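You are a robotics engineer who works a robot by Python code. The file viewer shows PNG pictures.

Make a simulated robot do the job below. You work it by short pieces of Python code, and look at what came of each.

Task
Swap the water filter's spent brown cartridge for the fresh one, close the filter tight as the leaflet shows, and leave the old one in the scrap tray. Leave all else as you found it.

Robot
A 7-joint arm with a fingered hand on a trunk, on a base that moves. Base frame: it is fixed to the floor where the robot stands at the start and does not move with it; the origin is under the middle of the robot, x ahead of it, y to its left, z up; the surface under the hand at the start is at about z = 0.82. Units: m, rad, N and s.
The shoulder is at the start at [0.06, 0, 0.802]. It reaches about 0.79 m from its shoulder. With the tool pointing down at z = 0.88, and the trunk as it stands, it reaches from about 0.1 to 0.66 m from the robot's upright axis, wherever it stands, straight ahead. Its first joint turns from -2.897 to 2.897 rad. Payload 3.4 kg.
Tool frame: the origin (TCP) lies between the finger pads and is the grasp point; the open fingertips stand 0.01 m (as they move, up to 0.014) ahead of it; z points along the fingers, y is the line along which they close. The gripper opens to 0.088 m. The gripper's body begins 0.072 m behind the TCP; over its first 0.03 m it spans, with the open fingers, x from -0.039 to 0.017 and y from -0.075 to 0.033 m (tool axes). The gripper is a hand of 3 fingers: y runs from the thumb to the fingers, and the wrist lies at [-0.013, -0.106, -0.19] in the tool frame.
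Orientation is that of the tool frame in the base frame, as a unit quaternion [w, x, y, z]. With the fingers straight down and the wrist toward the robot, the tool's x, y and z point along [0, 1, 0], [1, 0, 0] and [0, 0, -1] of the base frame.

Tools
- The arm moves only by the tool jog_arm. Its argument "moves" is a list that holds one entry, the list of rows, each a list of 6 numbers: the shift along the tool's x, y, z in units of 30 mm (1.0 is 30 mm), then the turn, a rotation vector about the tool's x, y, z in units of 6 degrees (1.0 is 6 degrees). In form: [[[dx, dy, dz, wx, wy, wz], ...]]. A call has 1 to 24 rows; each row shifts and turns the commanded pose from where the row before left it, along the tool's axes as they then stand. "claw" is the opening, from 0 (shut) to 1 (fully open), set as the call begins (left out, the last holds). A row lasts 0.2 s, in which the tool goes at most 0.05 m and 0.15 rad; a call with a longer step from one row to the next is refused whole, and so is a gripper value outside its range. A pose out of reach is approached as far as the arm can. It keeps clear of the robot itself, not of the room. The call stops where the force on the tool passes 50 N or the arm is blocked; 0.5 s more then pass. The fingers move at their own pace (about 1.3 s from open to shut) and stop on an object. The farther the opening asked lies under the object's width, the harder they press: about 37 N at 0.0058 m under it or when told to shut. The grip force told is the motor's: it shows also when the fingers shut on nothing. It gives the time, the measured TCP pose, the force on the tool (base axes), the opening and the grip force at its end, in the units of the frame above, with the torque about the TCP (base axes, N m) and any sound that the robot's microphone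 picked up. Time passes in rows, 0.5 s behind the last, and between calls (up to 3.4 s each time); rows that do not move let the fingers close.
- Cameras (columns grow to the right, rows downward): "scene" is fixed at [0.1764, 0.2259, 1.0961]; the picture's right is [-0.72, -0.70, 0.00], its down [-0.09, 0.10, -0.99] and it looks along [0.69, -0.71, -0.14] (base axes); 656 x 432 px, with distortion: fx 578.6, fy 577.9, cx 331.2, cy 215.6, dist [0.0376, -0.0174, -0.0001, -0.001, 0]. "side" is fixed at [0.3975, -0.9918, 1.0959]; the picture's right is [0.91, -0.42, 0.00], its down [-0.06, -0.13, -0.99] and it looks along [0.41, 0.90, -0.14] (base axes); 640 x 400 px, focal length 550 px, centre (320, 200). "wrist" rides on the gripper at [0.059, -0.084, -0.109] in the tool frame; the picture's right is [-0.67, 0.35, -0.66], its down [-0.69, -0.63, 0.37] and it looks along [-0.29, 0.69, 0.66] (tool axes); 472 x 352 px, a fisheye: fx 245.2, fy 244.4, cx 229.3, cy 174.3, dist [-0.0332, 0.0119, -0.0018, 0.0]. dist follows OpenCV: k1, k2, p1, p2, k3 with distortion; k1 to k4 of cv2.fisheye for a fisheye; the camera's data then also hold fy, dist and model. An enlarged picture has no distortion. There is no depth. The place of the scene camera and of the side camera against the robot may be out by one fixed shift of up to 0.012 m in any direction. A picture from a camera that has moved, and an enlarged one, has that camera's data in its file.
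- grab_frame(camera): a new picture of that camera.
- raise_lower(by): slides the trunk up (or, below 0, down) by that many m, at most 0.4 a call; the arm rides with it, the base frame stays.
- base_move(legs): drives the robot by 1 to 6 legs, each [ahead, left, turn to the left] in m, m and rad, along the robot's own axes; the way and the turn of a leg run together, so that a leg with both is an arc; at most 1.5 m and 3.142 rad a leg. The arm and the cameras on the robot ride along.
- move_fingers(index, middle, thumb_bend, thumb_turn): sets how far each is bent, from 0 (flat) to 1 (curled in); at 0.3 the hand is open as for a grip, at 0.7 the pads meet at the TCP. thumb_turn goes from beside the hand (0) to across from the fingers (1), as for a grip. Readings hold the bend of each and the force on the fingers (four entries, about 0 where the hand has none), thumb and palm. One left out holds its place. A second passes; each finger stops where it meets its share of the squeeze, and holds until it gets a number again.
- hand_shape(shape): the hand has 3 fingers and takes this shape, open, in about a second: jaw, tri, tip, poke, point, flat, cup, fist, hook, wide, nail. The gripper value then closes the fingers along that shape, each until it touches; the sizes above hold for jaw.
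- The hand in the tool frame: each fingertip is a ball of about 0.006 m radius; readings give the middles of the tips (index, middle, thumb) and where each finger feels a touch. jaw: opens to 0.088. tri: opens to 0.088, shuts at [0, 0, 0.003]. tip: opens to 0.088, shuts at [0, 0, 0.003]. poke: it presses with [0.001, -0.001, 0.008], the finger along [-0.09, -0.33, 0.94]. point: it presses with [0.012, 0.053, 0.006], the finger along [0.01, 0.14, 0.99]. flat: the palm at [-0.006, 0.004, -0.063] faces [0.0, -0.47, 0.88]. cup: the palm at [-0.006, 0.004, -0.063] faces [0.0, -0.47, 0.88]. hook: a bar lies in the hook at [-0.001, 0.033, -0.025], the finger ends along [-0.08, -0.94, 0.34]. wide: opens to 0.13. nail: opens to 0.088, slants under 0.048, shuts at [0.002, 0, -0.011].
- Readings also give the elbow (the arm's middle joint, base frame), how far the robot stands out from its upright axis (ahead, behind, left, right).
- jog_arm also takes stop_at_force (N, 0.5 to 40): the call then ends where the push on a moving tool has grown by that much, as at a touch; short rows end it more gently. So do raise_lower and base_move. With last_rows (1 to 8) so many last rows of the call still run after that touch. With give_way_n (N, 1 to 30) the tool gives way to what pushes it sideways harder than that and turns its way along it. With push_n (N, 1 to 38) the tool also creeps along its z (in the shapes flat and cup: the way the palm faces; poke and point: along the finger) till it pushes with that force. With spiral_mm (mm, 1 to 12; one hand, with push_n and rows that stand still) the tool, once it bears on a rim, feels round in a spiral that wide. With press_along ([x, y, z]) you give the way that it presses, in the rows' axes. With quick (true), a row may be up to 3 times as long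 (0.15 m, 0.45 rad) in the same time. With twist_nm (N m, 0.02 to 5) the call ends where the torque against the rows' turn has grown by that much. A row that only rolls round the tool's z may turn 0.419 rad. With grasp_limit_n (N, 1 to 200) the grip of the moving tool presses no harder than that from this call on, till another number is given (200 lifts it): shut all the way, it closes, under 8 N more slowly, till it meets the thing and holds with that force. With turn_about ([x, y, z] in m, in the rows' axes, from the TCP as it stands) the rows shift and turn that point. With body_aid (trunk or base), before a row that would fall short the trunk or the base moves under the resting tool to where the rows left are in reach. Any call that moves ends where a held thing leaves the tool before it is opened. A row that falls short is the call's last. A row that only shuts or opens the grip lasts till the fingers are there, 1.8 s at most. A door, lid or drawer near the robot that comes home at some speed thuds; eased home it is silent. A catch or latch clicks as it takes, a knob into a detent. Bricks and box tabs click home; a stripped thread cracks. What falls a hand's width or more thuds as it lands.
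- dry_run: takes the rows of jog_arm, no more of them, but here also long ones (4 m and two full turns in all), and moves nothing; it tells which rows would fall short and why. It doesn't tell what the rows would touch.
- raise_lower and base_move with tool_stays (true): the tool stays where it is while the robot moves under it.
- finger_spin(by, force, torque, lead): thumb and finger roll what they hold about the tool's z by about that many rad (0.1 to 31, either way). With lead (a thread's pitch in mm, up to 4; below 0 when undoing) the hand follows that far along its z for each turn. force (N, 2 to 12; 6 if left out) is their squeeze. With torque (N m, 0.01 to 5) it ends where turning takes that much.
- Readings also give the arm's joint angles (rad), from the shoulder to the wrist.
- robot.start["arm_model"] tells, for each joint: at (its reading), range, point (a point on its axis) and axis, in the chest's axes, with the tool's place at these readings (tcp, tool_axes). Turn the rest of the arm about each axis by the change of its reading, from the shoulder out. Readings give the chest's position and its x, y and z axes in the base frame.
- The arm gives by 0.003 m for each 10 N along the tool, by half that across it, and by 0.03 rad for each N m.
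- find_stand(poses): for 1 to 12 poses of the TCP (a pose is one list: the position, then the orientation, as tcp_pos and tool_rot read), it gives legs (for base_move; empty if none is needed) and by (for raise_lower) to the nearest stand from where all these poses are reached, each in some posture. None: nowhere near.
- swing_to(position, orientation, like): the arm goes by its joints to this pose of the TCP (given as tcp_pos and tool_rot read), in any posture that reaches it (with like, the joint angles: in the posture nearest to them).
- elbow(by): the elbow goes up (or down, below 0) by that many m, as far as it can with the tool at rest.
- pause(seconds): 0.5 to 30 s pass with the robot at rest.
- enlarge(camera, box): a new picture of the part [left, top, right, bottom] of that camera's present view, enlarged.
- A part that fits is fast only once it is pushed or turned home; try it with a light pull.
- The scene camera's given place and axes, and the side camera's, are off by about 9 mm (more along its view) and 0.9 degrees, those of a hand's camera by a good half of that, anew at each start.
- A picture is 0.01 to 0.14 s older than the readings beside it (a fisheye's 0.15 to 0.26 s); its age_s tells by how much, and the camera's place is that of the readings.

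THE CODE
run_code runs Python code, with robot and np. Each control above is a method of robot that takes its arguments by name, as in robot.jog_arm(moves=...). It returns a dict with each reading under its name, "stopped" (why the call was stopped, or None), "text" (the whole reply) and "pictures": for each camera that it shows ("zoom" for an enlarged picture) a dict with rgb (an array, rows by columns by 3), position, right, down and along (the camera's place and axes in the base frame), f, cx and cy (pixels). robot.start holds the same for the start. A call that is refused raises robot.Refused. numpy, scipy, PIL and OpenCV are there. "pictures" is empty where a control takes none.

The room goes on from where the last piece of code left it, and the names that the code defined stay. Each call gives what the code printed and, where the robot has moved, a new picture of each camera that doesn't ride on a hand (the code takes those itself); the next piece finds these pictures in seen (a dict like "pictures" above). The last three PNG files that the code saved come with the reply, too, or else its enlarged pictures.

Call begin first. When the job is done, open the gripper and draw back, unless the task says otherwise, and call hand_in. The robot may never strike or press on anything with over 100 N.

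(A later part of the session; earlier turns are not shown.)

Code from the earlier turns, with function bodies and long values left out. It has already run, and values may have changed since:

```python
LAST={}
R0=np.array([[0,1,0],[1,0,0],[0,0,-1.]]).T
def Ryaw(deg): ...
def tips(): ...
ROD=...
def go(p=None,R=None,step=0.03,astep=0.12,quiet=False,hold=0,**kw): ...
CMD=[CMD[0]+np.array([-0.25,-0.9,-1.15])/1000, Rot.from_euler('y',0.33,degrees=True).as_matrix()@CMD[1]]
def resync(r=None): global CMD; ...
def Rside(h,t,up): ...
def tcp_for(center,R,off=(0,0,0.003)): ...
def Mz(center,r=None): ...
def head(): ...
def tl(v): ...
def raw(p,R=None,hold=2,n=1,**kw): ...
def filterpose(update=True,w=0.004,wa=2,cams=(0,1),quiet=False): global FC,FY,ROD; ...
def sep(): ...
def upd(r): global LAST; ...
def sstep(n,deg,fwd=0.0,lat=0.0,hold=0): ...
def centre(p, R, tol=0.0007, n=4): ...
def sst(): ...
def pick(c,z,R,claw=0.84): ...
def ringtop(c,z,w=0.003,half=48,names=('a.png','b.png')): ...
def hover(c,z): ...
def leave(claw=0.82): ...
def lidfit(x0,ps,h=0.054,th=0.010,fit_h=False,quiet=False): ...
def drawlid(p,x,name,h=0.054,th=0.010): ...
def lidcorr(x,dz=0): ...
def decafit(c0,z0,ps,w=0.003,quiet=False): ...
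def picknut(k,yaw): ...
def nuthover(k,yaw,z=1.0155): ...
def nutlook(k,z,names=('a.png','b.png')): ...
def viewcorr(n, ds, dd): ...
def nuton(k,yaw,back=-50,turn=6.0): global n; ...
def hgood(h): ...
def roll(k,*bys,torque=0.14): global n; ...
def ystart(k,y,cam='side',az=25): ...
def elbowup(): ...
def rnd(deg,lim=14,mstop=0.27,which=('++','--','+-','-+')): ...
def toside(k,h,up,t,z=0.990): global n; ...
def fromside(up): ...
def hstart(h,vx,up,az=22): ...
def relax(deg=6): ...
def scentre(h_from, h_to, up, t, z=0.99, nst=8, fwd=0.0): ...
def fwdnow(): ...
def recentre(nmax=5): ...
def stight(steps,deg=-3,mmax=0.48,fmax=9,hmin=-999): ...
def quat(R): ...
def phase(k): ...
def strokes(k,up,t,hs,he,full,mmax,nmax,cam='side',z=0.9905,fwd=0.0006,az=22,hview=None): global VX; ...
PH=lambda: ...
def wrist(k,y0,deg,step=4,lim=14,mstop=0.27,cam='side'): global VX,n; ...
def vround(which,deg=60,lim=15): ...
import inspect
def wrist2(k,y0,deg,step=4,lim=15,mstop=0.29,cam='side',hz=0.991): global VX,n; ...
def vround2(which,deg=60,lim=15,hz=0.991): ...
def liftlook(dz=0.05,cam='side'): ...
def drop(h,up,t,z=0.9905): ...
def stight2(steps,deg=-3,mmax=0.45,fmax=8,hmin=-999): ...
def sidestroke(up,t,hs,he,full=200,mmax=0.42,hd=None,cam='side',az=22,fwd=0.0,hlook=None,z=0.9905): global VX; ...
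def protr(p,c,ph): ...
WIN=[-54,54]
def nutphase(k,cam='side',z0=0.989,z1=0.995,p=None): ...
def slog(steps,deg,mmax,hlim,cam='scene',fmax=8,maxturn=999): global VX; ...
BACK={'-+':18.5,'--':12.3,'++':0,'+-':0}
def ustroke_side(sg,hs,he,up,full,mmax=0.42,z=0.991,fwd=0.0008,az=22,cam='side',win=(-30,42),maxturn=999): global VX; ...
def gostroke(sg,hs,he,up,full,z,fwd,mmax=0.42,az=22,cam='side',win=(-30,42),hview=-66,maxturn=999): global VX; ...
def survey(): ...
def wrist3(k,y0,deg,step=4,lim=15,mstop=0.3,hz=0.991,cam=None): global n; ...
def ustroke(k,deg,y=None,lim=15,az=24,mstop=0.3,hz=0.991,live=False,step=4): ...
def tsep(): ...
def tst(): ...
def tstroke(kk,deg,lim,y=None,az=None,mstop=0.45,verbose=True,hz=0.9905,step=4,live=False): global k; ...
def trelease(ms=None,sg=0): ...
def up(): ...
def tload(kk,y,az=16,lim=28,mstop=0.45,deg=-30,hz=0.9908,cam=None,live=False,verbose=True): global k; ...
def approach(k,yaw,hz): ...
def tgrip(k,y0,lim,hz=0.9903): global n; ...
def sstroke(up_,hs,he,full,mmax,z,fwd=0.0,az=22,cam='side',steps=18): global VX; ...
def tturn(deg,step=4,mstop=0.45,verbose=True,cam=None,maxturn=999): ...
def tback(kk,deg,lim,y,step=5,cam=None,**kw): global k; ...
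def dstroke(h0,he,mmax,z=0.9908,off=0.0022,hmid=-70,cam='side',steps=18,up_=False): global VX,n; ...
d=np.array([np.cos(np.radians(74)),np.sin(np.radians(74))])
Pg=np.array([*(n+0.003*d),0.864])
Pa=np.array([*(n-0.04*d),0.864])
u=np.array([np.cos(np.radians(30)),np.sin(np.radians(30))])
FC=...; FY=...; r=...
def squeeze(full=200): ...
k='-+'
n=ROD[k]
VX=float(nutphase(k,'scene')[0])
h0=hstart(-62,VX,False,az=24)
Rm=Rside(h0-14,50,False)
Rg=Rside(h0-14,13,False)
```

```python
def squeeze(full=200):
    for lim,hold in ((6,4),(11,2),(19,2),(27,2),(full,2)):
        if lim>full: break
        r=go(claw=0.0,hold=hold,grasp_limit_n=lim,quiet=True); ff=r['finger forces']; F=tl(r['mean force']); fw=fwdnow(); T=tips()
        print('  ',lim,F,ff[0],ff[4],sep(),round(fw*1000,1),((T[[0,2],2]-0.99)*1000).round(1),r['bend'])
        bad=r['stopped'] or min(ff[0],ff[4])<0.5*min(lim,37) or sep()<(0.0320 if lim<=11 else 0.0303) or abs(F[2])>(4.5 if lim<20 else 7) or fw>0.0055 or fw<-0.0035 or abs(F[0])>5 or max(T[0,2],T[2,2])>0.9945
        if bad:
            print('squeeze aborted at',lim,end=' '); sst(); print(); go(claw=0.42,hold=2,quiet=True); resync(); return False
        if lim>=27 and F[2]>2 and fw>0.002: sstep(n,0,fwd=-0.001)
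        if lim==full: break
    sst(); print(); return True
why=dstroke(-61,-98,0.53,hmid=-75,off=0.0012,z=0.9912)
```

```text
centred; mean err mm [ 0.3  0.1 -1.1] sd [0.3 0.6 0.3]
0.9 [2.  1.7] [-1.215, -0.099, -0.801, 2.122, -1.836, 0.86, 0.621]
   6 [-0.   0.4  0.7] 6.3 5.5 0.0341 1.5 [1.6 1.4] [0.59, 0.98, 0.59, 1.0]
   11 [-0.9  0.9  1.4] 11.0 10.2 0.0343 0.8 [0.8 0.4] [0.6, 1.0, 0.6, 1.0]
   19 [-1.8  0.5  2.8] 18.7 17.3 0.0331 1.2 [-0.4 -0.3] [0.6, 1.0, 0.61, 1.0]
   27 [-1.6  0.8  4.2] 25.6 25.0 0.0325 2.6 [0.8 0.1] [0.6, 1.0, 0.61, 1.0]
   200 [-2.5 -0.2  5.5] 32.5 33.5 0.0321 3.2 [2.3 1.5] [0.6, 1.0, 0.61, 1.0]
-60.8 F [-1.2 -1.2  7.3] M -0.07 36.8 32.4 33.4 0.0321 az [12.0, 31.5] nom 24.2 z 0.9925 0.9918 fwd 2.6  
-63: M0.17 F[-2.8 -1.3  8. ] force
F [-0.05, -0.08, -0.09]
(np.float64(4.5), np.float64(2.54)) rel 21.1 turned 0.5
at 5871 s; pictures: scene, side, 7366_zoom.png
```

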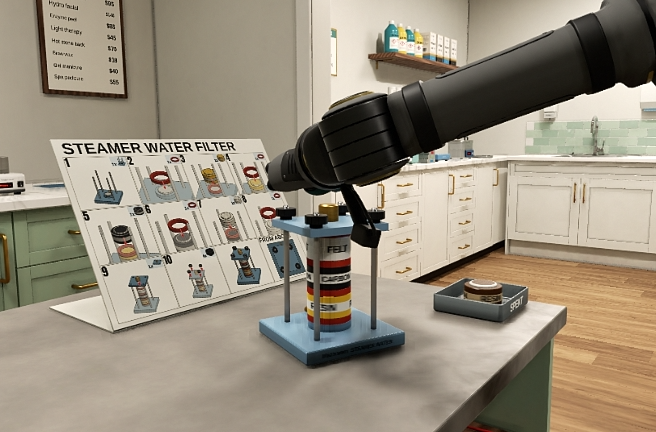

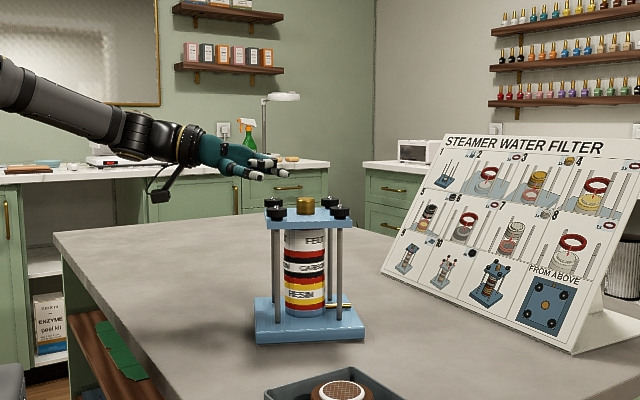

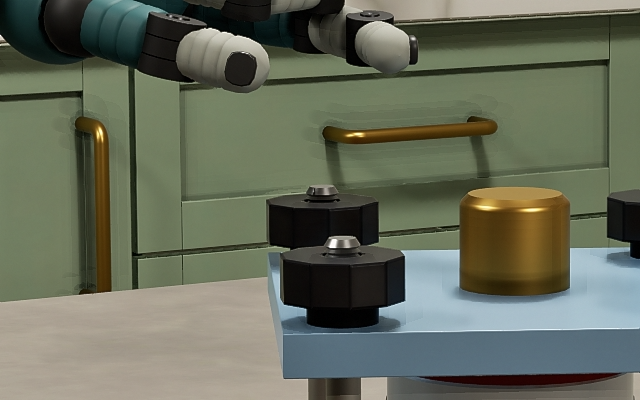

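```python
def squeeze(full=200):
    for lim,hold in ((6,4),(11,2),(19,2),(27,2),(full,2)):
        if lim>full: break
        r=go(claw=0.0,hold=hold,grasp_limit_n=lim,quiet=True); ff=r['finger forces']; F=tl(r['mean force']); fw=fwdnow(); T=tips()
        print('  ',lim,F,ff[0],ff[4],sep(),round(fw*1000,1),((T[[0,2],2]-0.99)*1000).round(1))
        bad=r['stopped'] or min(ff[0],ff[4])<0.5*min(lim,37) or sep()<(0.0320 if lim<=11 else 0.0303) or abs(F[2])>(4.5 if lim<20 else 7) or fw>0.0055 or fw<-0.0035 or abs(F[0])>5 or max(T[0,2],T[2,2])>0.9945
        if bad:
            print('squeeze aborted at',lim,end=' '); sst(); print(); go(claw=0.42,hold=2,quiet=True); resync(); return False
        if lim==full: break
    sst(); print(); return True
def slog(steps,deg,mmax,hlim,cam=None,fmax=9):
    r=LAST; out=[]; ms=[]; why='done'; sg=np.sign(deg)
    for i in range(steps):
        if r['stopped']: why='stopped'; break
        if sg*(head()+deg-hlim)>0: why='range'; break
        F=tl(LAST['ft_force']); fw=fwdnow()
        if fw>0.0058 or fw<-0.004: why='off centre'; break
        pk=max(ms) if ms else 0
        fd=0.0001*F[2] if abs(F[2])>6.3 else (float(np.clip(-0.3*fw,-0.0004,0.0004)) if abs(fw)>0.0008 and abs(F[2])<3.5 else 0)
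        r=sstep(n,deg if pk<mmax-0.12 else deg*0.6,fwd=fd,lat=0.0002*F[1] if abs(F[1])>2.5 else 0,hold=0)
        m=-sg*Mz(n); ms.append(m); T=tips(); F=tl(r['ft_force']); bad=None
        if np.linalg.norm(r['ft_force'][:2])>fmax or abs(F[0])>5.5: bad='force'
        if sep()<0.0300: bad='sep'
        if max(T[0,2],T[2,2])>0.9948: bad='high'
        if bad or r['stopped']: go(claw=0.42,hold=2,quiet=True); resync(); out.append('%.0f: M%.2f F%s'%(head(),m,F)); why=bad or 'stopped'; break
        out.append('%.0f: M%.2f fw%.1f F%s sep%.1f z%.1f/%.1f'%(head(),m,fw*1000,F,sep()*1000,(T[0,2]-0.99)*1000,(T[2,2]-0.99)*1000))
        if len(ms)>=4 and max(ms)>0.33 and ms[-1]<max(ms)-0.17: why='drop'; break
        if (len(ms)>1 and min(ms[-2:])>mmax) or m>mmax+0.04: why='torque'; break
    print('\n'.join(out),why)
    if why not in ('force','sep','high','stopped'):
        for i in range(int(min(2,max(0,ms[-1])/0.18)) if ms else 0): sstep(n,-sg*3)
        go(claw=0.42,hold=2,quiet=True); resync()
    return why
why=dstroke(-61,-98,0.53,hmid=-75,off=0.0005,z=0.9912)
```

```text
centred; mean err mm [ 0.4 -0.5 -1.3] sd [0.5 0.7 0.5]
-0.0 [3.2 2.2] [-1.171, -0.098, -0.756, 2.119, -1.826, 0.855, 0.613]
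   6 [-0.2  0.4 -0.1] 6.0 5.5 0.0362 -0.1 [1.5 2.8]
   11 [-0.5  0.4 -0.3] 9.8 9.4 0.0356 -0.5 [2.4 2.7]
   19 [-0.7  0.5 -1.7] 18.4 17.4 0.033 -1.2 [2.7 2.1]
   27 [ 0.4  0.5 -2.3] 25.6 25.4 0.0323 -1.5 [3.3 4.6]
squeeze aborted at 27 -60.9 F [ 1.1 -0.9 -3.3] M -0.03 26.9 25.6 25.4 0.0323 az [30.2, 16.4] nom 24.6 z 0.9933 0.9946 fwd -1.9  
F [0.04, 0.19, -0.03]
(np.float64(4.5), np.float64(2.52)) rel 21.1 turned 0.0
at 5889 s; pictures: scene, side, 7392_zoom.png
```

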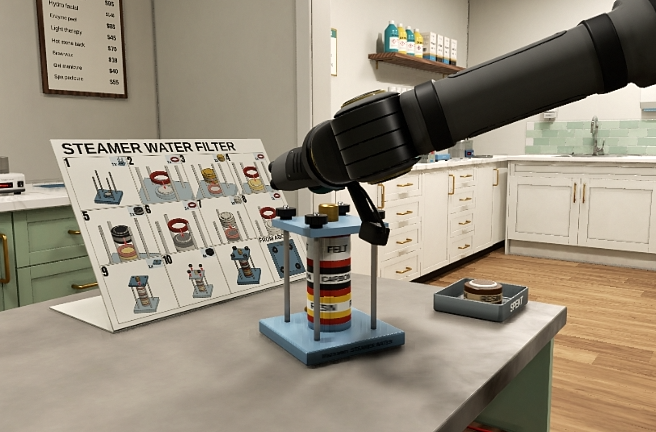

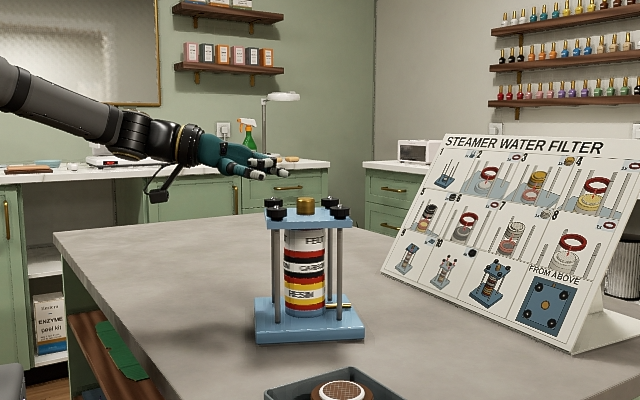

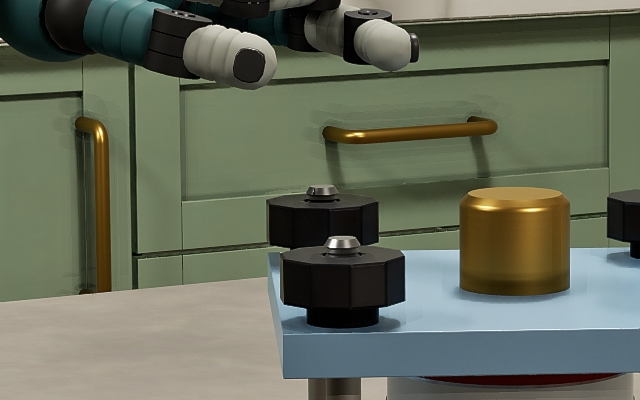

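```python
why=dstroke(-61,-98,0.53,hmid=-75,off=0.0013,z=0.9905)
```

```text
centred; mean err mm [0.1 0.6 1.2] sd [1.  0.3 0.5]
-0.2 [-0.3  0.8] [-1.127, -0.096, -0.714, 2.124, -1.826, 0.85, 0.616]
   6 [-0.   1.1  0.5] 6.7 4.8 0.0347 0.1 [0.  1.1]
   11 [-0.5  1.5  1.6] 11.0 9.0 0.0343 0.3 [0.4 1.1]
   19 [-0.6  1.3  2.4] 18.4 16.8 0.0333 1.0 [-0.   0.9]
   27 [-0.9  1.7  3.3] 25.5 23.8 0.0321 1.5 [-0.2  0.6]
   200 [-0.8  0.3  4.7] 32.3 32.9 0.0336 2.6 [0.8 0.3]
-61.1 F [-0.1 -0.8  5. ] M -0.02 37.2 32.3 32.9 0.0336 az [12.8, 32.0] nom 24.4 z 0.9908 0.9903 fwd 2.8  
-64: M0.18 fw2.6 F[-1.5 -0.8  3.9] sep33.6 z0.6/0.0
-66: M0.26 fw2.9 F[-2.  -1.6  5.9] sep30.8 z0.2/1.2
-69: M0.10 fw3.1 F[-1.1  0.2  4.7] sep32.1 z0.3/1.0
-72: M0.15 fw1.0 F[-0.9  1.4  2.2] sep32.1 z0.1/0.8
-75: M0.27 fw1.1 F[0.1 1.5 3.3] sep32.1 z0.2/1.0
-78: M0.31 fw1.2 F[-0.3 -0.   3.6] sep32.1 z0.3/1.0
-81: M0.34 fw0.7 F[-0.5  0.4  4.6] sep32.1 z0.4/1.2
-84: M0.33 fw0.7 F[-1.4  1.3  4.4] sep32.1 z0.3/1.0
-87: M0.36 fw0.8 F[-0.   1.1  4.7] sep32.1 z0.2/1.1
-91: M0.35 fw0.8 F[-0.9  1.9  3.5] sep32.1 z0.3/1.2
-93: M0.35 fw0.8 F[-1.8  1.8  3.1] sep32.1 z0.2/1.1
-96: M0.29 fw0.8 F[-1.6 -0.1  2.9] sep32.1 z0.7/1.5 range
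F [-0.2, -0.04, 0.35]
(np.float64(22.5), np.float64(2.22)) rel 3.1 turned 18.0
at 5919 s; pictures: scene, side, 7432_zoom.png
```

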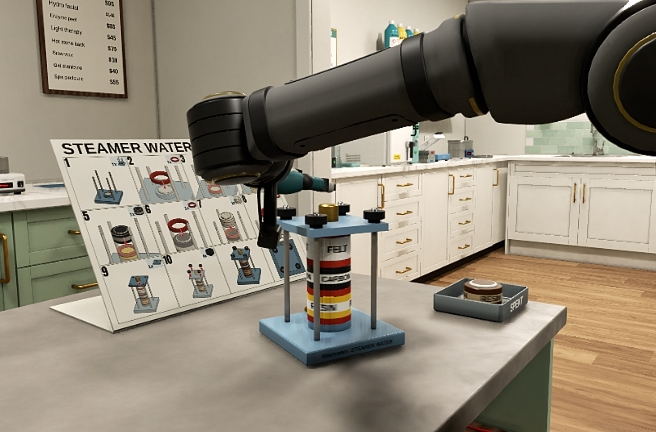

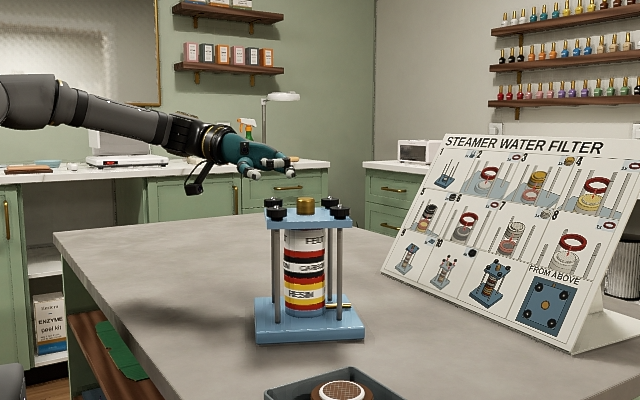

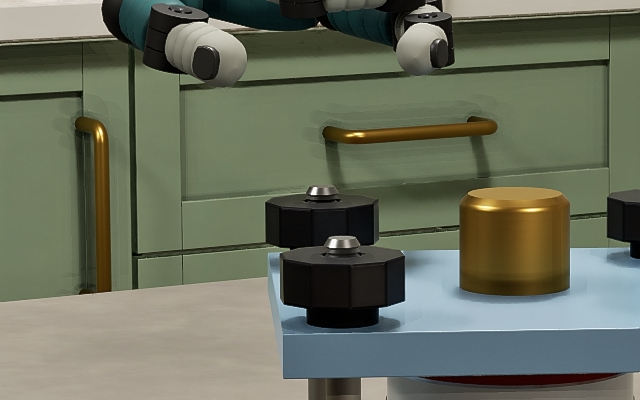

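```python
why=dstroke(-45,-96,0.53,hmid=-62,off=0.0013,z=0.9905)
```

```text
centred; mean err mm [-0.   0.5 -0.1] sd [0.6 0.6 0.7]
-0.1 [1.4 1.7] [-1.189, -0.354, -0.843, 2.271, -2.164, 0.648, 0.644]
   6 [-0.2  0.3 -0.2] 5.3 4.9 0.0355 0.1 [1.9 2.1]
   11 [-0.1  0.3 -0.6] 9.5 9.4 0.0356 0.0 [1.2 0.6]
   19 [-2.5  0.4 -1.2] 16.7 16.8 0.0331 -1.7 [-3.7 -0.3]
   27 [-1.4 -0.3 -3.2] 23.4 23.9 0.0333 -2.0 [-0.2  0.7]
   200 [ 0.5 -1.3 -3.6] 31.5 33.5 0.0318 -3.1 [ 0.5 -0.7]
-44.8 F [-0.1 -1.7 -4.9] M 0.04 36.7 31.5 33.5 0.0318 az [34.7, 5.8] nom 22.7 z 0.9905 0.9893 fwd -4.0  
-47: M0.06 fw-3.1 F[ 0.8 -3.5 -5. ] sep31.8 z0.2/-0.8
-50: M0.15 fw-3.1 F[ 0.1 -1.8 -3.8] sep31.6 z0.5/-1.5
-53: M0.25 fw-2.7 F[ 1.4 -0.1 -4.6] sep31.1 z0.6/-1.5
-56: M0.35 fw-2.9 F[ 0.8 -1.3 -2.7] sep32.4 z0.6/-0.6
-59: M0.32 fw-2.5 F[ 0.7 -1.3 -5.3] sep32.4 z0.5/-0.5
-62: M0.40 fw-2.6 F[ 1.   0.4 -5.1] sep32.4 z0.6/-0.4
-65: M0.37 fw-2.2 F[ 1.1 -0.6 -5.6] sep32.4 z0.6/-0.4
-68: M0.43 fw-2.2 F[ 1.  -0.7 -6.3] sep32.4 z0.4/-0.8
-70: M0.19 fw-3.0 F[ 0.4  0.2 -4.1] sep33.4 z-0.9/-1.7 drop
F [-0.05, -0.2, -0.06]
(np.float64(16.0), np.float64(1.87)) rel 32.6 turned 6.5
at 5947 s; pictures: scene, side, 7469_zoom.png
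```

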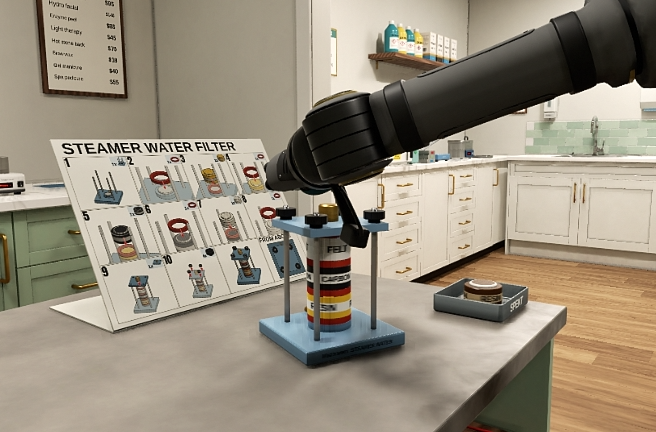

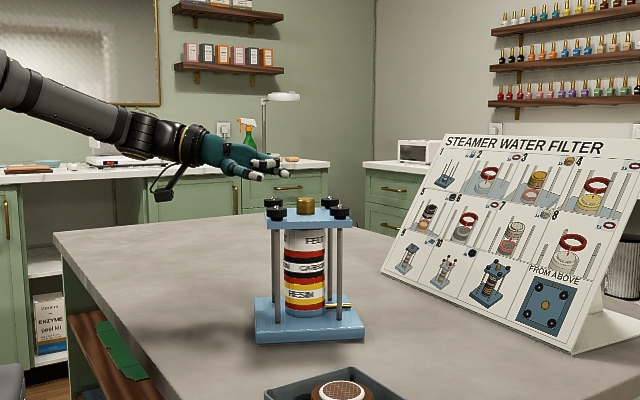

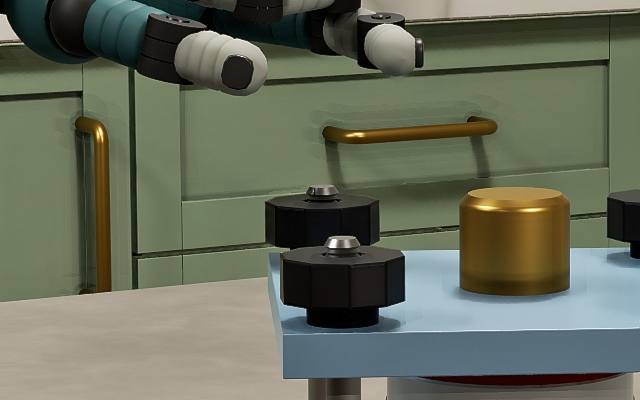

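```python
why=dstroke(-49,-92,0.53,hmid=-62,off=0.0023,z=0.9908)
```

```text
centred; mean err mm [-1.5 -0.9 -0.5] sd [0.5 0.2 0.4]
-0.8 [1.2 0.8] [-1.169, -0.278, -0.812, 2.236, -2.089, 0.693, 0.651]
   6 [-0.4  0.4  0.6] 5.8 5.3 0.0359 -0.3 [1.2 1.3]
   11 [-0.5  0.4  2. ] 10.2 9.7 0.0349 1.8 [0.9 1.3]
   19 [-1.1 -0.   2.9] 17.4 17.4 0.0333 1.7 [0.3 1. ]
   27 [-1.5 -0.1  3.7] 24.3 24.0 0.0322 2.0 [0.9 1.4]
   200 [-1.4 -1.2  4.1] 31.7 33.3 0.0312 4.2 [1.2 1.6]
-48.9 F [-1.2 -1.8  4.5] M 0.04 37.2 31.7 33.3 0.0312 az [9.8, 35.7] nom 25.1 z 0.9912 0.9916 fwd 3.5  
-52: M0.07 fw4.2 F[-1.  -1.7  5.2] sep30.9 z1.1/2.2
-55: M0.21 fw4.2 F[-2.9 -2.4  5.3] sep30.9 z0.8/2.1
-57: M0.32 F[-2.8 -0.3  5.7] sep
F [-0.11, -0.11, -0.24]
(np.float64(16.5), np.float64(1.94)) rel 33.1 turned -0.5
at 5969 s; pictures: scene, side, 7499_zoom.png
```

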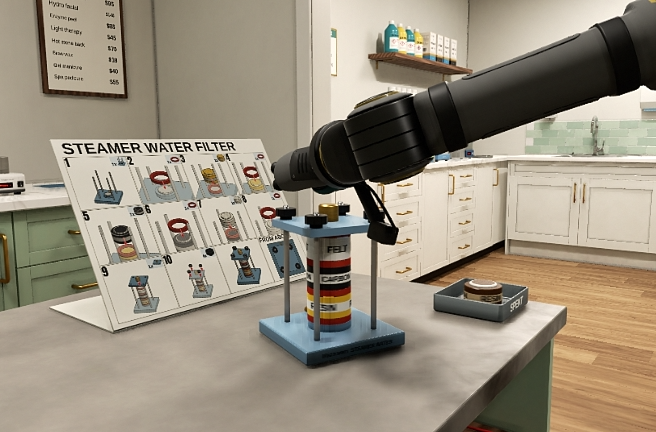

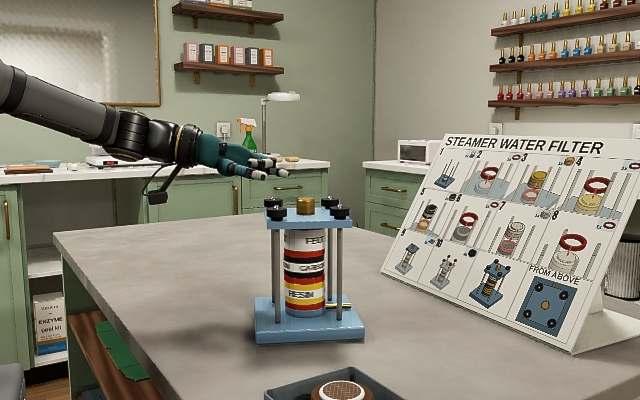

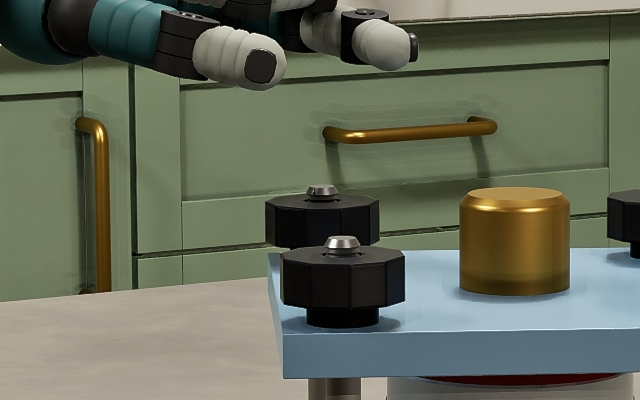

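```python
src=inspect.getsource(slog).replace('sep()<0.0300','sep()<0.0285'); exec(src,globals())
why=dstroke(-49,-92,0.53,hmid=-62,off=0.0019,z=0.9906)
```

```text
centred; mean err mm [-0.9  1.2  0.2] sd [0.4 0.5 0.4]
0.7 [1.2 0.8] [-1.161, -0.281, -0.801, 2.238, -2.075, 0.689, 0.644]
   6 [-0.3  1.   1. ] 6.6 5.3 0.0359 1.4 [1.1 1.6]
   11 [-0.7  1.1  2.3] 10.5 9.5 0.0338 1.8 [0.5 1.3]
   19 [-0.4  1.1  2.7] 17.6 16.5 0.0336 1.9 [0.5 0.3]
   27 [-0.5  0.1  3.3] 24.6 24.5 0.032 2.8 [1.2 0.7]
   200 [-0.8 -0.7  4. ] 31.9 33.8 0.0307 3.5 [0.2 0.3]
-49.2 F [-1.5 -1.7  4.7] M 0.02 37.5 31.9 33.8 0.0307 az [10.4, 34.5] nom 24.3 z 0.9902 0.9903 fwd 3.2  
-52: M0.12 fw3.5 F[-1.  -1.4  5.6] sep30.7 z0.4/0.5
-55: M0.22 fw3.4 F[-1.6 -2.2  5.1] sep30.7 z0.2/0.3
-57: M0.31 fw3.5 F[-1.7 -2.5  5.9] sep29.6 z1.4/1.3
-60: M0.36 fw3.4 F[-0.9 -2.7  6.4] sep31.6 z1.3/0.5
-63: M0.49 fw3.8 F[-2.2  0.1  6.6] sep31.0 z1.2/2.0
-66: M0.02 F[-3.2 -1.8 10.9] sep
F [-0.28, -0.01, 0.21]
(np.float64(16.5), np.float64(1.99)) rel 33.1 turned 0.0
at 5994 s; pictures: scene, side, 7532_zoom.png
```

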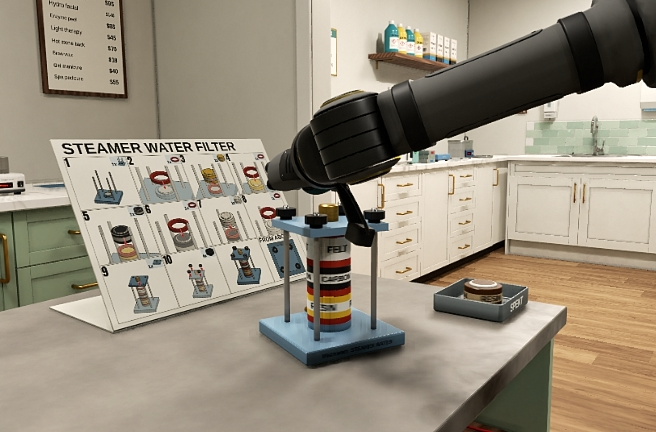

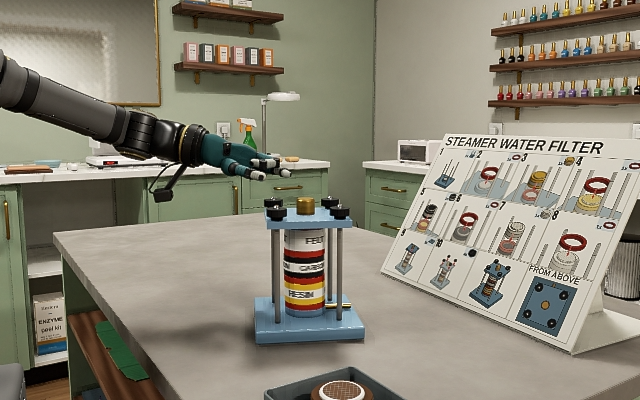

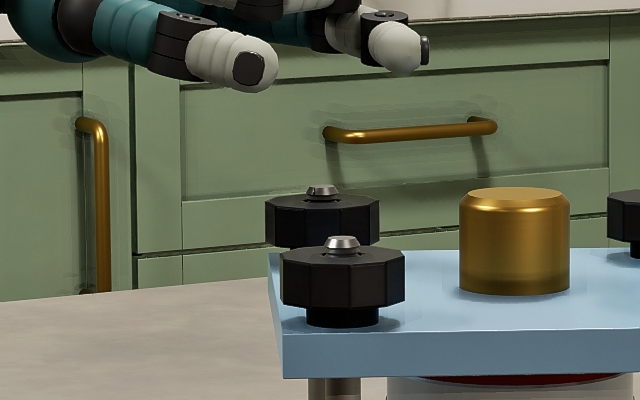

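```python
BACK['-+']=0
k='++'; n=ROD[k]; Rg=Rside(-90,13,False)
go(tcp_for([ROD['-+'][0]+0.02,ROD['-+'][1]+0.01,1.04],Rside(-80,13,False)),Rside(-80,13,False),astep=0.08,quiet=True)
go(tcp_for([*n,1.04],Rg),Rg,astep=0.08,step=0.015,quiet=True); resync(); print(LAST['joint angles'],LAST['elbow'])
filterpose(w=0.001,wa=1,update=False)
WIN[:]=[-54,54]; ph=nutphase(k,'side'); VX=float(ph[0]); print(ph,(VX-FY)%36, hstart(-84,VX,False,az=25))
why=dstroke(hstart(-84,VX,False,az=25),-109,0.50,hmid=-92,off=0.0017,z=0.9903)
```

```text
[-0.803, 0.606, -0.696, 1.199, -1.049, 1.054, 0.162] [0.3325, -0.1481, 1.0963]
filter [ 0.6934 -0.2995] -16.66 score 72.14 shift mm [-0.02  0.04]
(np.float64(19.5), np.float64(2.73)) 0.11371411399321119 -81.5
centred; mean err mm [-1.1  0.7 -0.9] sd [0.3 0.4 0.4]
0.4 [-0.1  0. ] [-0.93, 0.534, -0.796, 1.506, -1.21, 0.831, 0.387]
   6 [-0.4 -0.1  0.6] 5.1 5.3 0.035 0.3 [-0.9 -0.6]
   11 [-0.5 -0.2  2. ] 9.6 9.6 0.035 0.7 [-0.9 -0.6]
   19 [-0.8 -0.   2.7] 16.9 16.6 0.0329 1.5 [-1.4 -1.2]
   27 [-0.9 -0.2  3.6] 24.0 24.6 0.0325 1.9 [-1.2 -0.7]
   200 [-0.7 -1.9  4.4] 30.6 32.9 0.0316 3.9 [-0.3 -0.3]
-81.8 F [-1.2 -2.2  4.8] M -0.01 36.8 30.6 32.9 0.0316 az [10.0, 2.2] nom 24.7 z 0.9897 0.9897 fwd 3.9  
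-84: M0.04 fw3.9 F[-1.7 -3.8  3. ] sep31.6 z-0.2/-0.2
-87: M0.17 fw4.0 F[-1.7 -3.3  5.4] sep32.1 z-0.1/0.0
-90: M0.28 fw4.0 F[-0.9 -0.9  6.2] sep32.1 z-0.2/-0.2
-93: M0.37 fw4.1 F[-1.2  0.8  6.9] sep31.0 z-0.0/0.5
-96: M0.37 fw3.6 F[-1.3  2.6  7. ] sep31.0 z-0.1/0.5
-99: M0.41 fw3.7 F[-1.4 -0.1  5. ] sep32.0 z0.6/1.6
-101: M0.25 fw3.6 F[-2.4 -0.5  3.3] sep32.0 z0.0/1.0
-102: M0.33 fw2.4 F[-1.6 -1.   3.9] sep31.7 z0.0/0.6
-104: M0.39 fw2.3 F[-0.6 -0.2  3.7] sep32.4 z-0.0/0.2
-106: M0.40 fw2.4 F[-1.5 -0.3  5.4] sep31.1 z0.0/0.6
-108: M0.53 fw2.2 F[-1.1 -0.8  3.8] sep31.1 z0.1/0.5 range
F [0.23, 0.07, -0.15]
(np.float64(19.5), np.float64(2.74)) rel 0.1 turned 0.0
at 6026 s; pictures: scene, side, 7537_zoom.png, 7538_zoom.png, 7577_zoom.png
```

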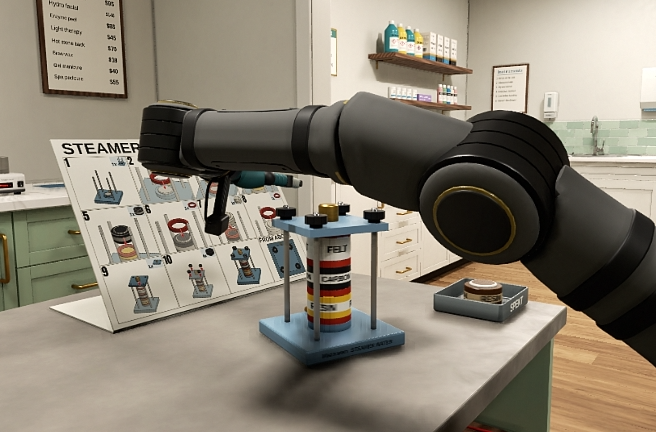

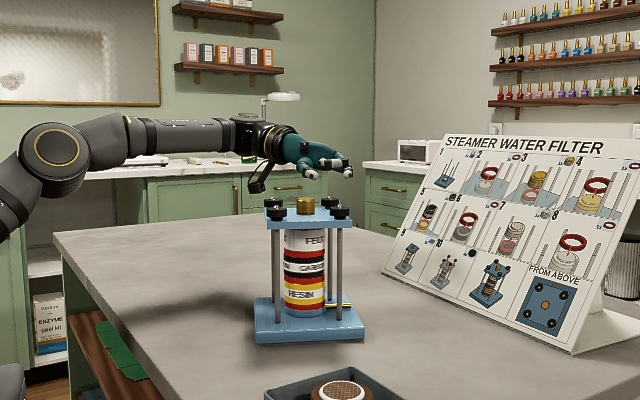

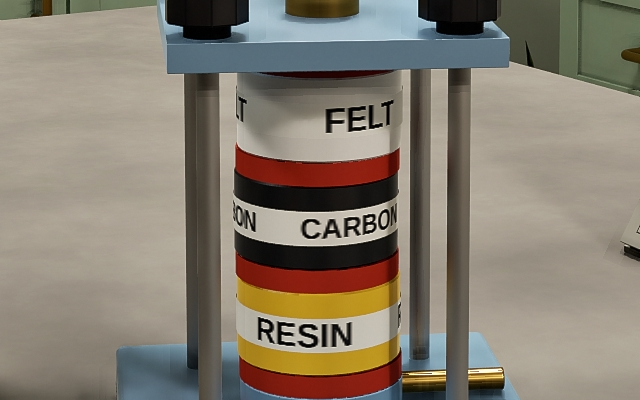

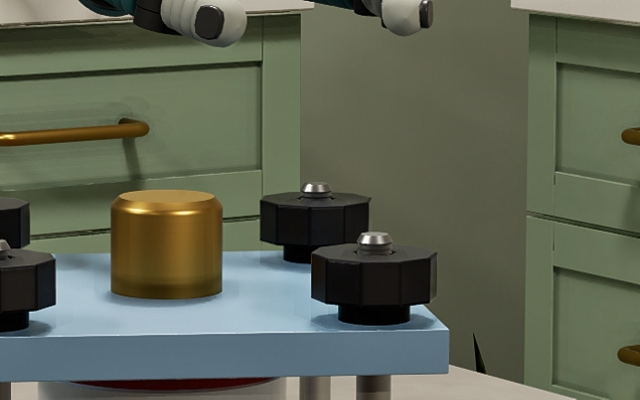

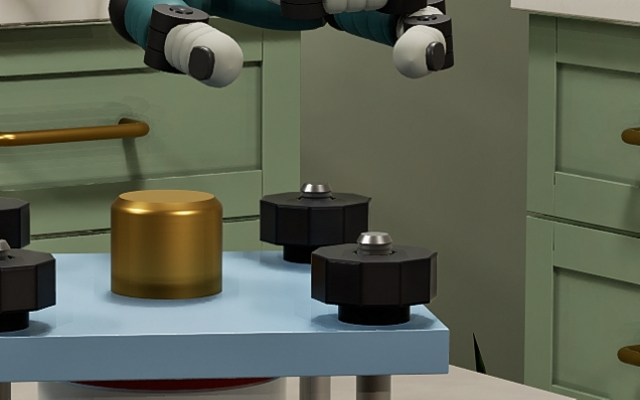

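```python
resync(); go(CMD[0]+[0,0,0.0],quiet=True); fromside(False); print(LAST['joint angles'],LAST['elbow'])
r=upd(robot.hand_shape(shape='tri')); resync(); r=go(claw=0.42,hold=4,quiet=True); filterpose(w=0.002,wa=1)
ms,why=tback('++',48,24,-35,step=3,hz=0.9901,mstop=0.27)
```

```text
!! ['out of reach, approached as far as the arm can: row 1']
[-0.457, 0.017, -0.611, 1.398, 0.113, 1.089, -0.169] [0.2365, -0.2542, 1.1557]
filter [ 0.6934 -0.2995] -16.65 score 73.99 shift mm [-0.02  0.07]
++ err [ 0.1 -1.  -0.1] elbow [0.3494, -0.2017, 1.1037]
grip F[-0.3 -1.  -1.1] ff[11, 12, 0, 0, 23, 0] sep31.1 w13.5 z[-0.2  0.4  0.6]
3:0.09 6:0.03 9:0.07 12:0.04 15:0.05 18:0.04 21:0.03 24:0.04 27:0.05 30:0.04 33:0.03 36:0.05 39:0.04 42:0.01 45:0.04 48:0.03 done
   !! ['out of reach, approached as far as the arm can: row 1']
    ++ az 16 est 44 d 49.0 BACK 75.0 rel 14.1 (array([986.8 , 986.78]), 1000.19, np.float64(13.4)) FY -16.6
at 6084 s; pictures: scene, side, 7646_zoom.png, 7647_zoom.png, 7648_zoom.png
```

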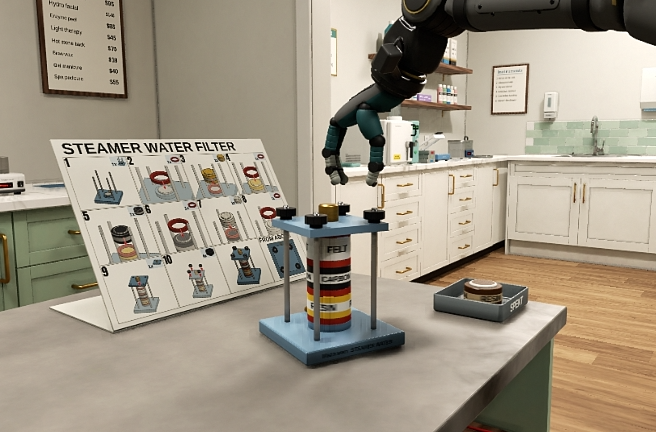

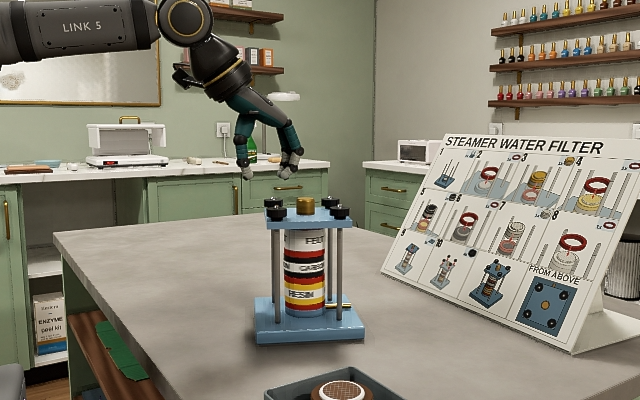

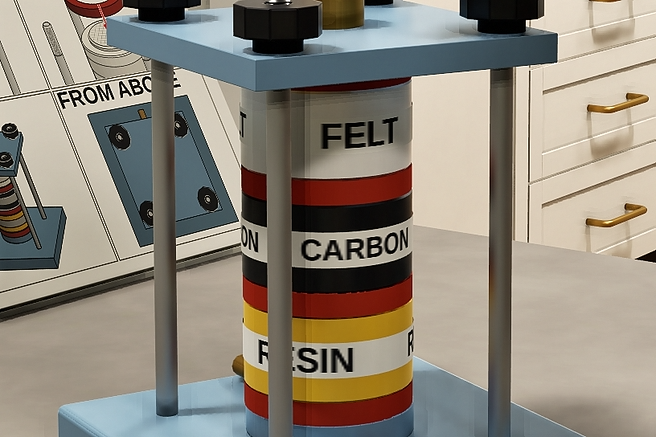

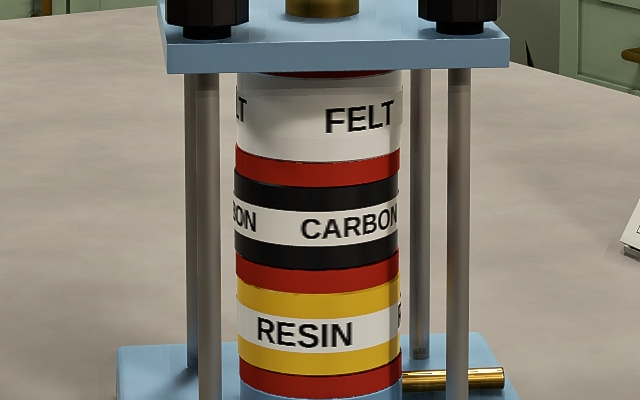

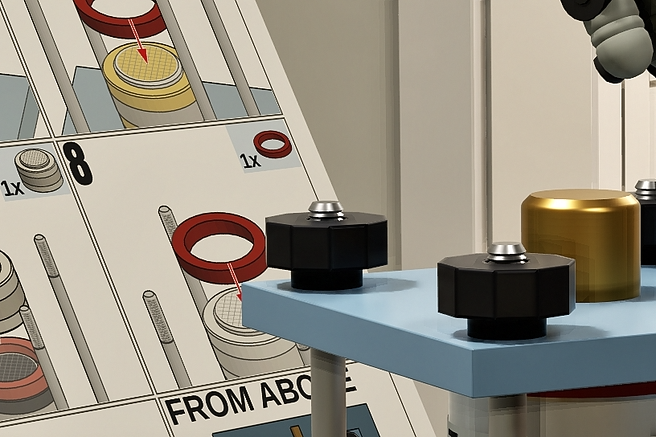

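```python
BACK['++']=49.0
ms,why=tback('++',-66,24,10,step=5,hz=0.9901,mstop=0.2,az=4)
ms,why=tback('--',-27,24,0,step=3,hz=0.9905,mstop=0.2,az=4)
```

```text
++ err [-1.1  0.8  0.2] elbow [0.3398, -0.2462, 1.1204]
grip F[ 0.9 -0.6 -0.2] ff[12, 11, 0, 0, 22, 0] sep31.4 w17.3 z[-0.4 -0.8 -0. ]
-5:-0.01 -10:0.08 -13:0.06 -18:0.13 -21:0.07 -26:0.09 -29:0.06 -34:0.10 -37:0.12 -40:0.13 -43:0.10 -46:0.12 -49:0.12 -52:0.20 -55:0.12 -58:0.09 -61:0.11 -64: 0.14 F[ 3.6 -1.3  0. ] ff[12, 14, 0, 0, 23, 0] sep29.0 w17.3 z[-1.3 -1.5 -0.7] STOP bad
   !! ['out of reach, approached as far as the arm can: row 3 (row 3: the arm is stretched; short by 0.008 m and 0.0 rad)']
   !! ['out of reach, approached as far as the arm can: row 1 (row 1: the arm is stretched; short by 0.007 m and 0.0 rad)']
   !! ['out of reach, approached as far as the arm can: row 1 (row 1: the arm is stretched; short by 0.005 m and 0.0 rad)']
   !! ['out of reach, approached as far as the arm can: row 1']
    ++ az 4 est -57 d -48.0 BACK 1.0 rel 2.1 (array([986.66, 986.65]), 1000.19, np.float64(13.54)) FY -16.6
-- err [0.3 0.1 0.4] elbow [0.2452, -0.2584, 1.1555]
grip F[-0.2 -0.3  0.7] ff[9, 10, 0, 0, 21, 0] sep30.9 w17.1 z[-1.8 -1.1 -0.2]
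-3:0.05 -6:0.06 -9:0.07 -12:0.10 -15:0.13 -18:0.09 -21:0.17 -24:0.28 torque
   !! ['out of reach, approached as far as the arm can: row 1']
    -- az 4 est -13 d -7.5 BACK -0.5 rel 14.6 (array([986.73, 986.79]), 1000.85, np.float64(14.1)) FY -16.6
at 6157 s; pictures: scene, side, 7746_zoom.png, 7747_zoom.png, 7748_zoom.png
```

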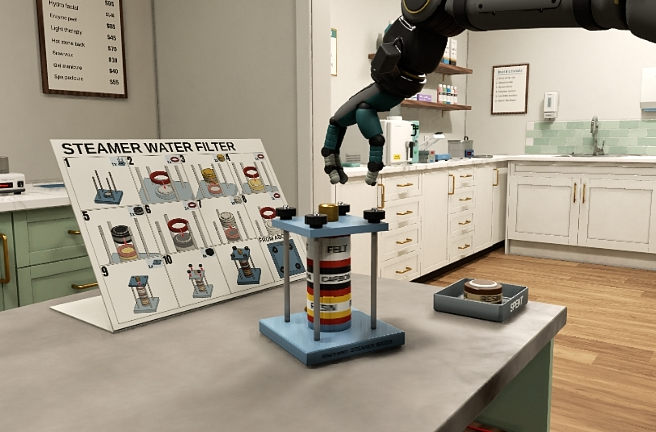

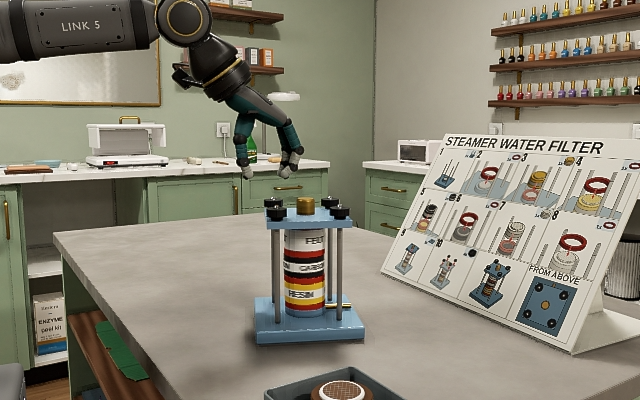

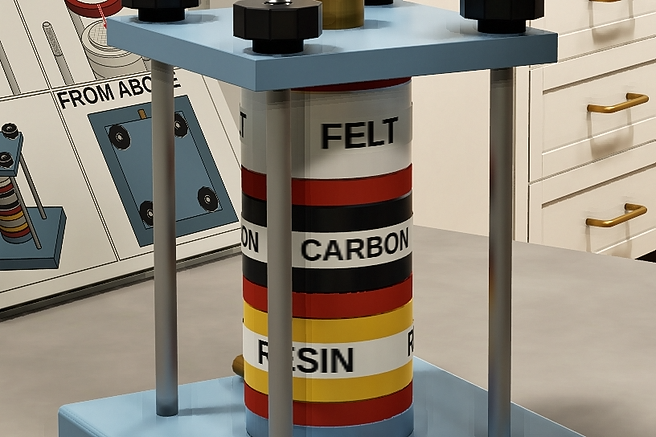

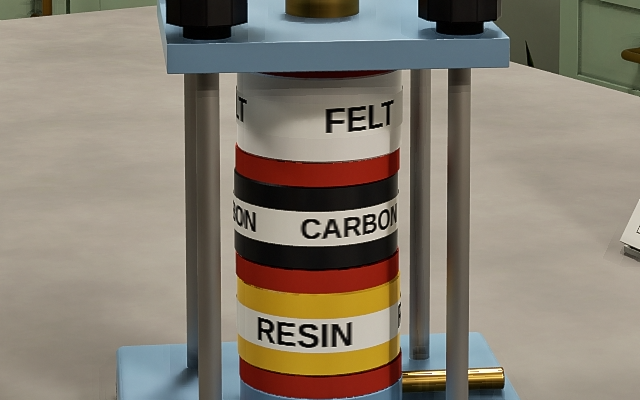

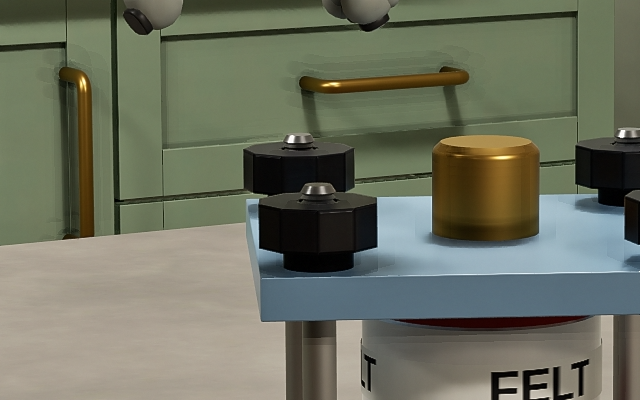

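```python
BACK={'-+':0,'--':0,'++':0,'+-':0}
ms,why=tback('+-',72,26,-50,step=4,hz=0.9898,mstop=0.33,az=16)
```

```text
+- err [-1.1  0.8 -0.1] elbow [0.336, -0.2201, 1.1216]
grip F[-0.7  0.6 -0.5] ff[11, 12, 0, 0, 23, 0] sep30.7 w16.2 z[-1.3 -0.7  1. ]
4:0.06 8:0.08 12:0.13 16:0.22 19:0.31 22:0.39 torque
   !! ['out of reach, approached as far as the arm can: row 1']
    +- az 16 est 7 d 2.0 BACK 2.0 rel 33.6 (array([986.53, 986.68]), 1001.07, np.float64(14.47)) FY -16.6
at 6191 s; pictures: scene, side, 7792_zoom.png, 7793_zoom.png, 7794_zoom.png
```

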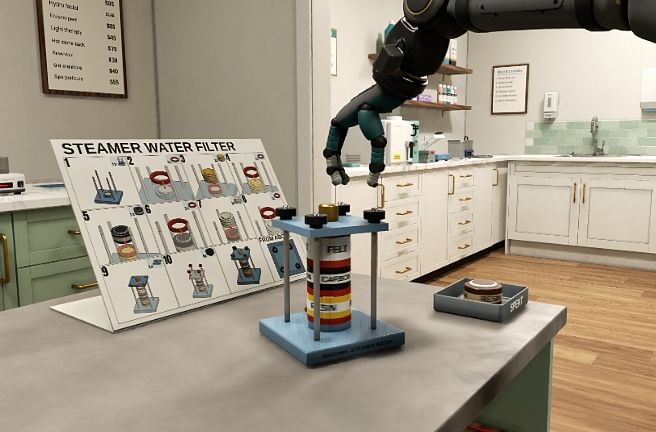

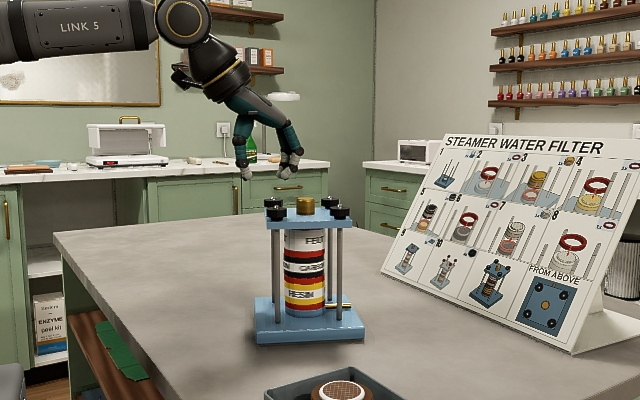

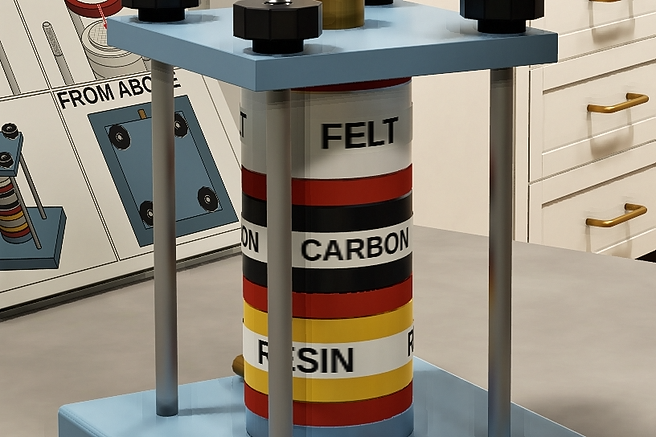

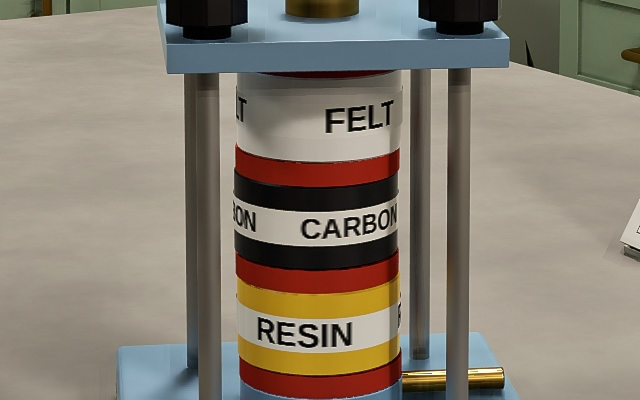

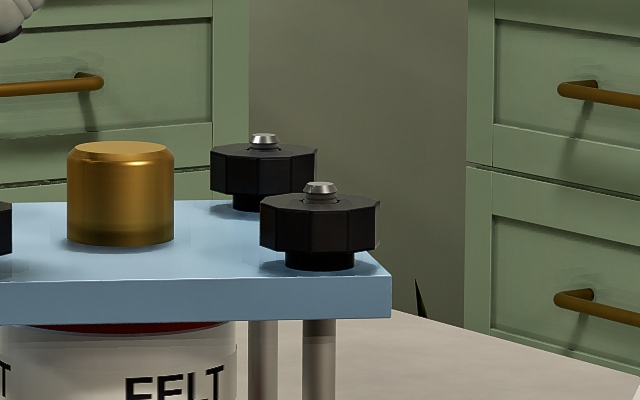

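```python
ms,why=tback('+-',72,26,-50,step=4,hz=0.9898,mstop=0.48,az=16)
```

```text
+- err [-1.1 -0.3 -0.1] elbow [0.3296, -0.2303, 1.1239]
grip F[-0.2 -0.2 -0.5] ff[16, 14, 0, 0, 26, 0] sep31.3 w14.1 z[-1.2  0.7  1.1]
4:-0.04 8:0.03 12:0.10 16:0.21 20:0.25 24:0.29 28:0.26 32:0.30 36:0.25 40:0.23 44:0.20 48:0.20 52:0.23 56:0.26 60:0.23 64:0.22 68:0.19 72:0.19 done
   !! ['out of reach, approached as far as the arm can: row 1']
    +- az 16 est 62 d 60.5 BACK 62.5 rel 23.1 (array([986.7 , 986.89]), 1001.07, np.float64(14.28)) FY -16.6
at 6234 s; pictures: scene, side, 7845_zoom.png, 7846_zoom.png, 7847_zoom.png
```

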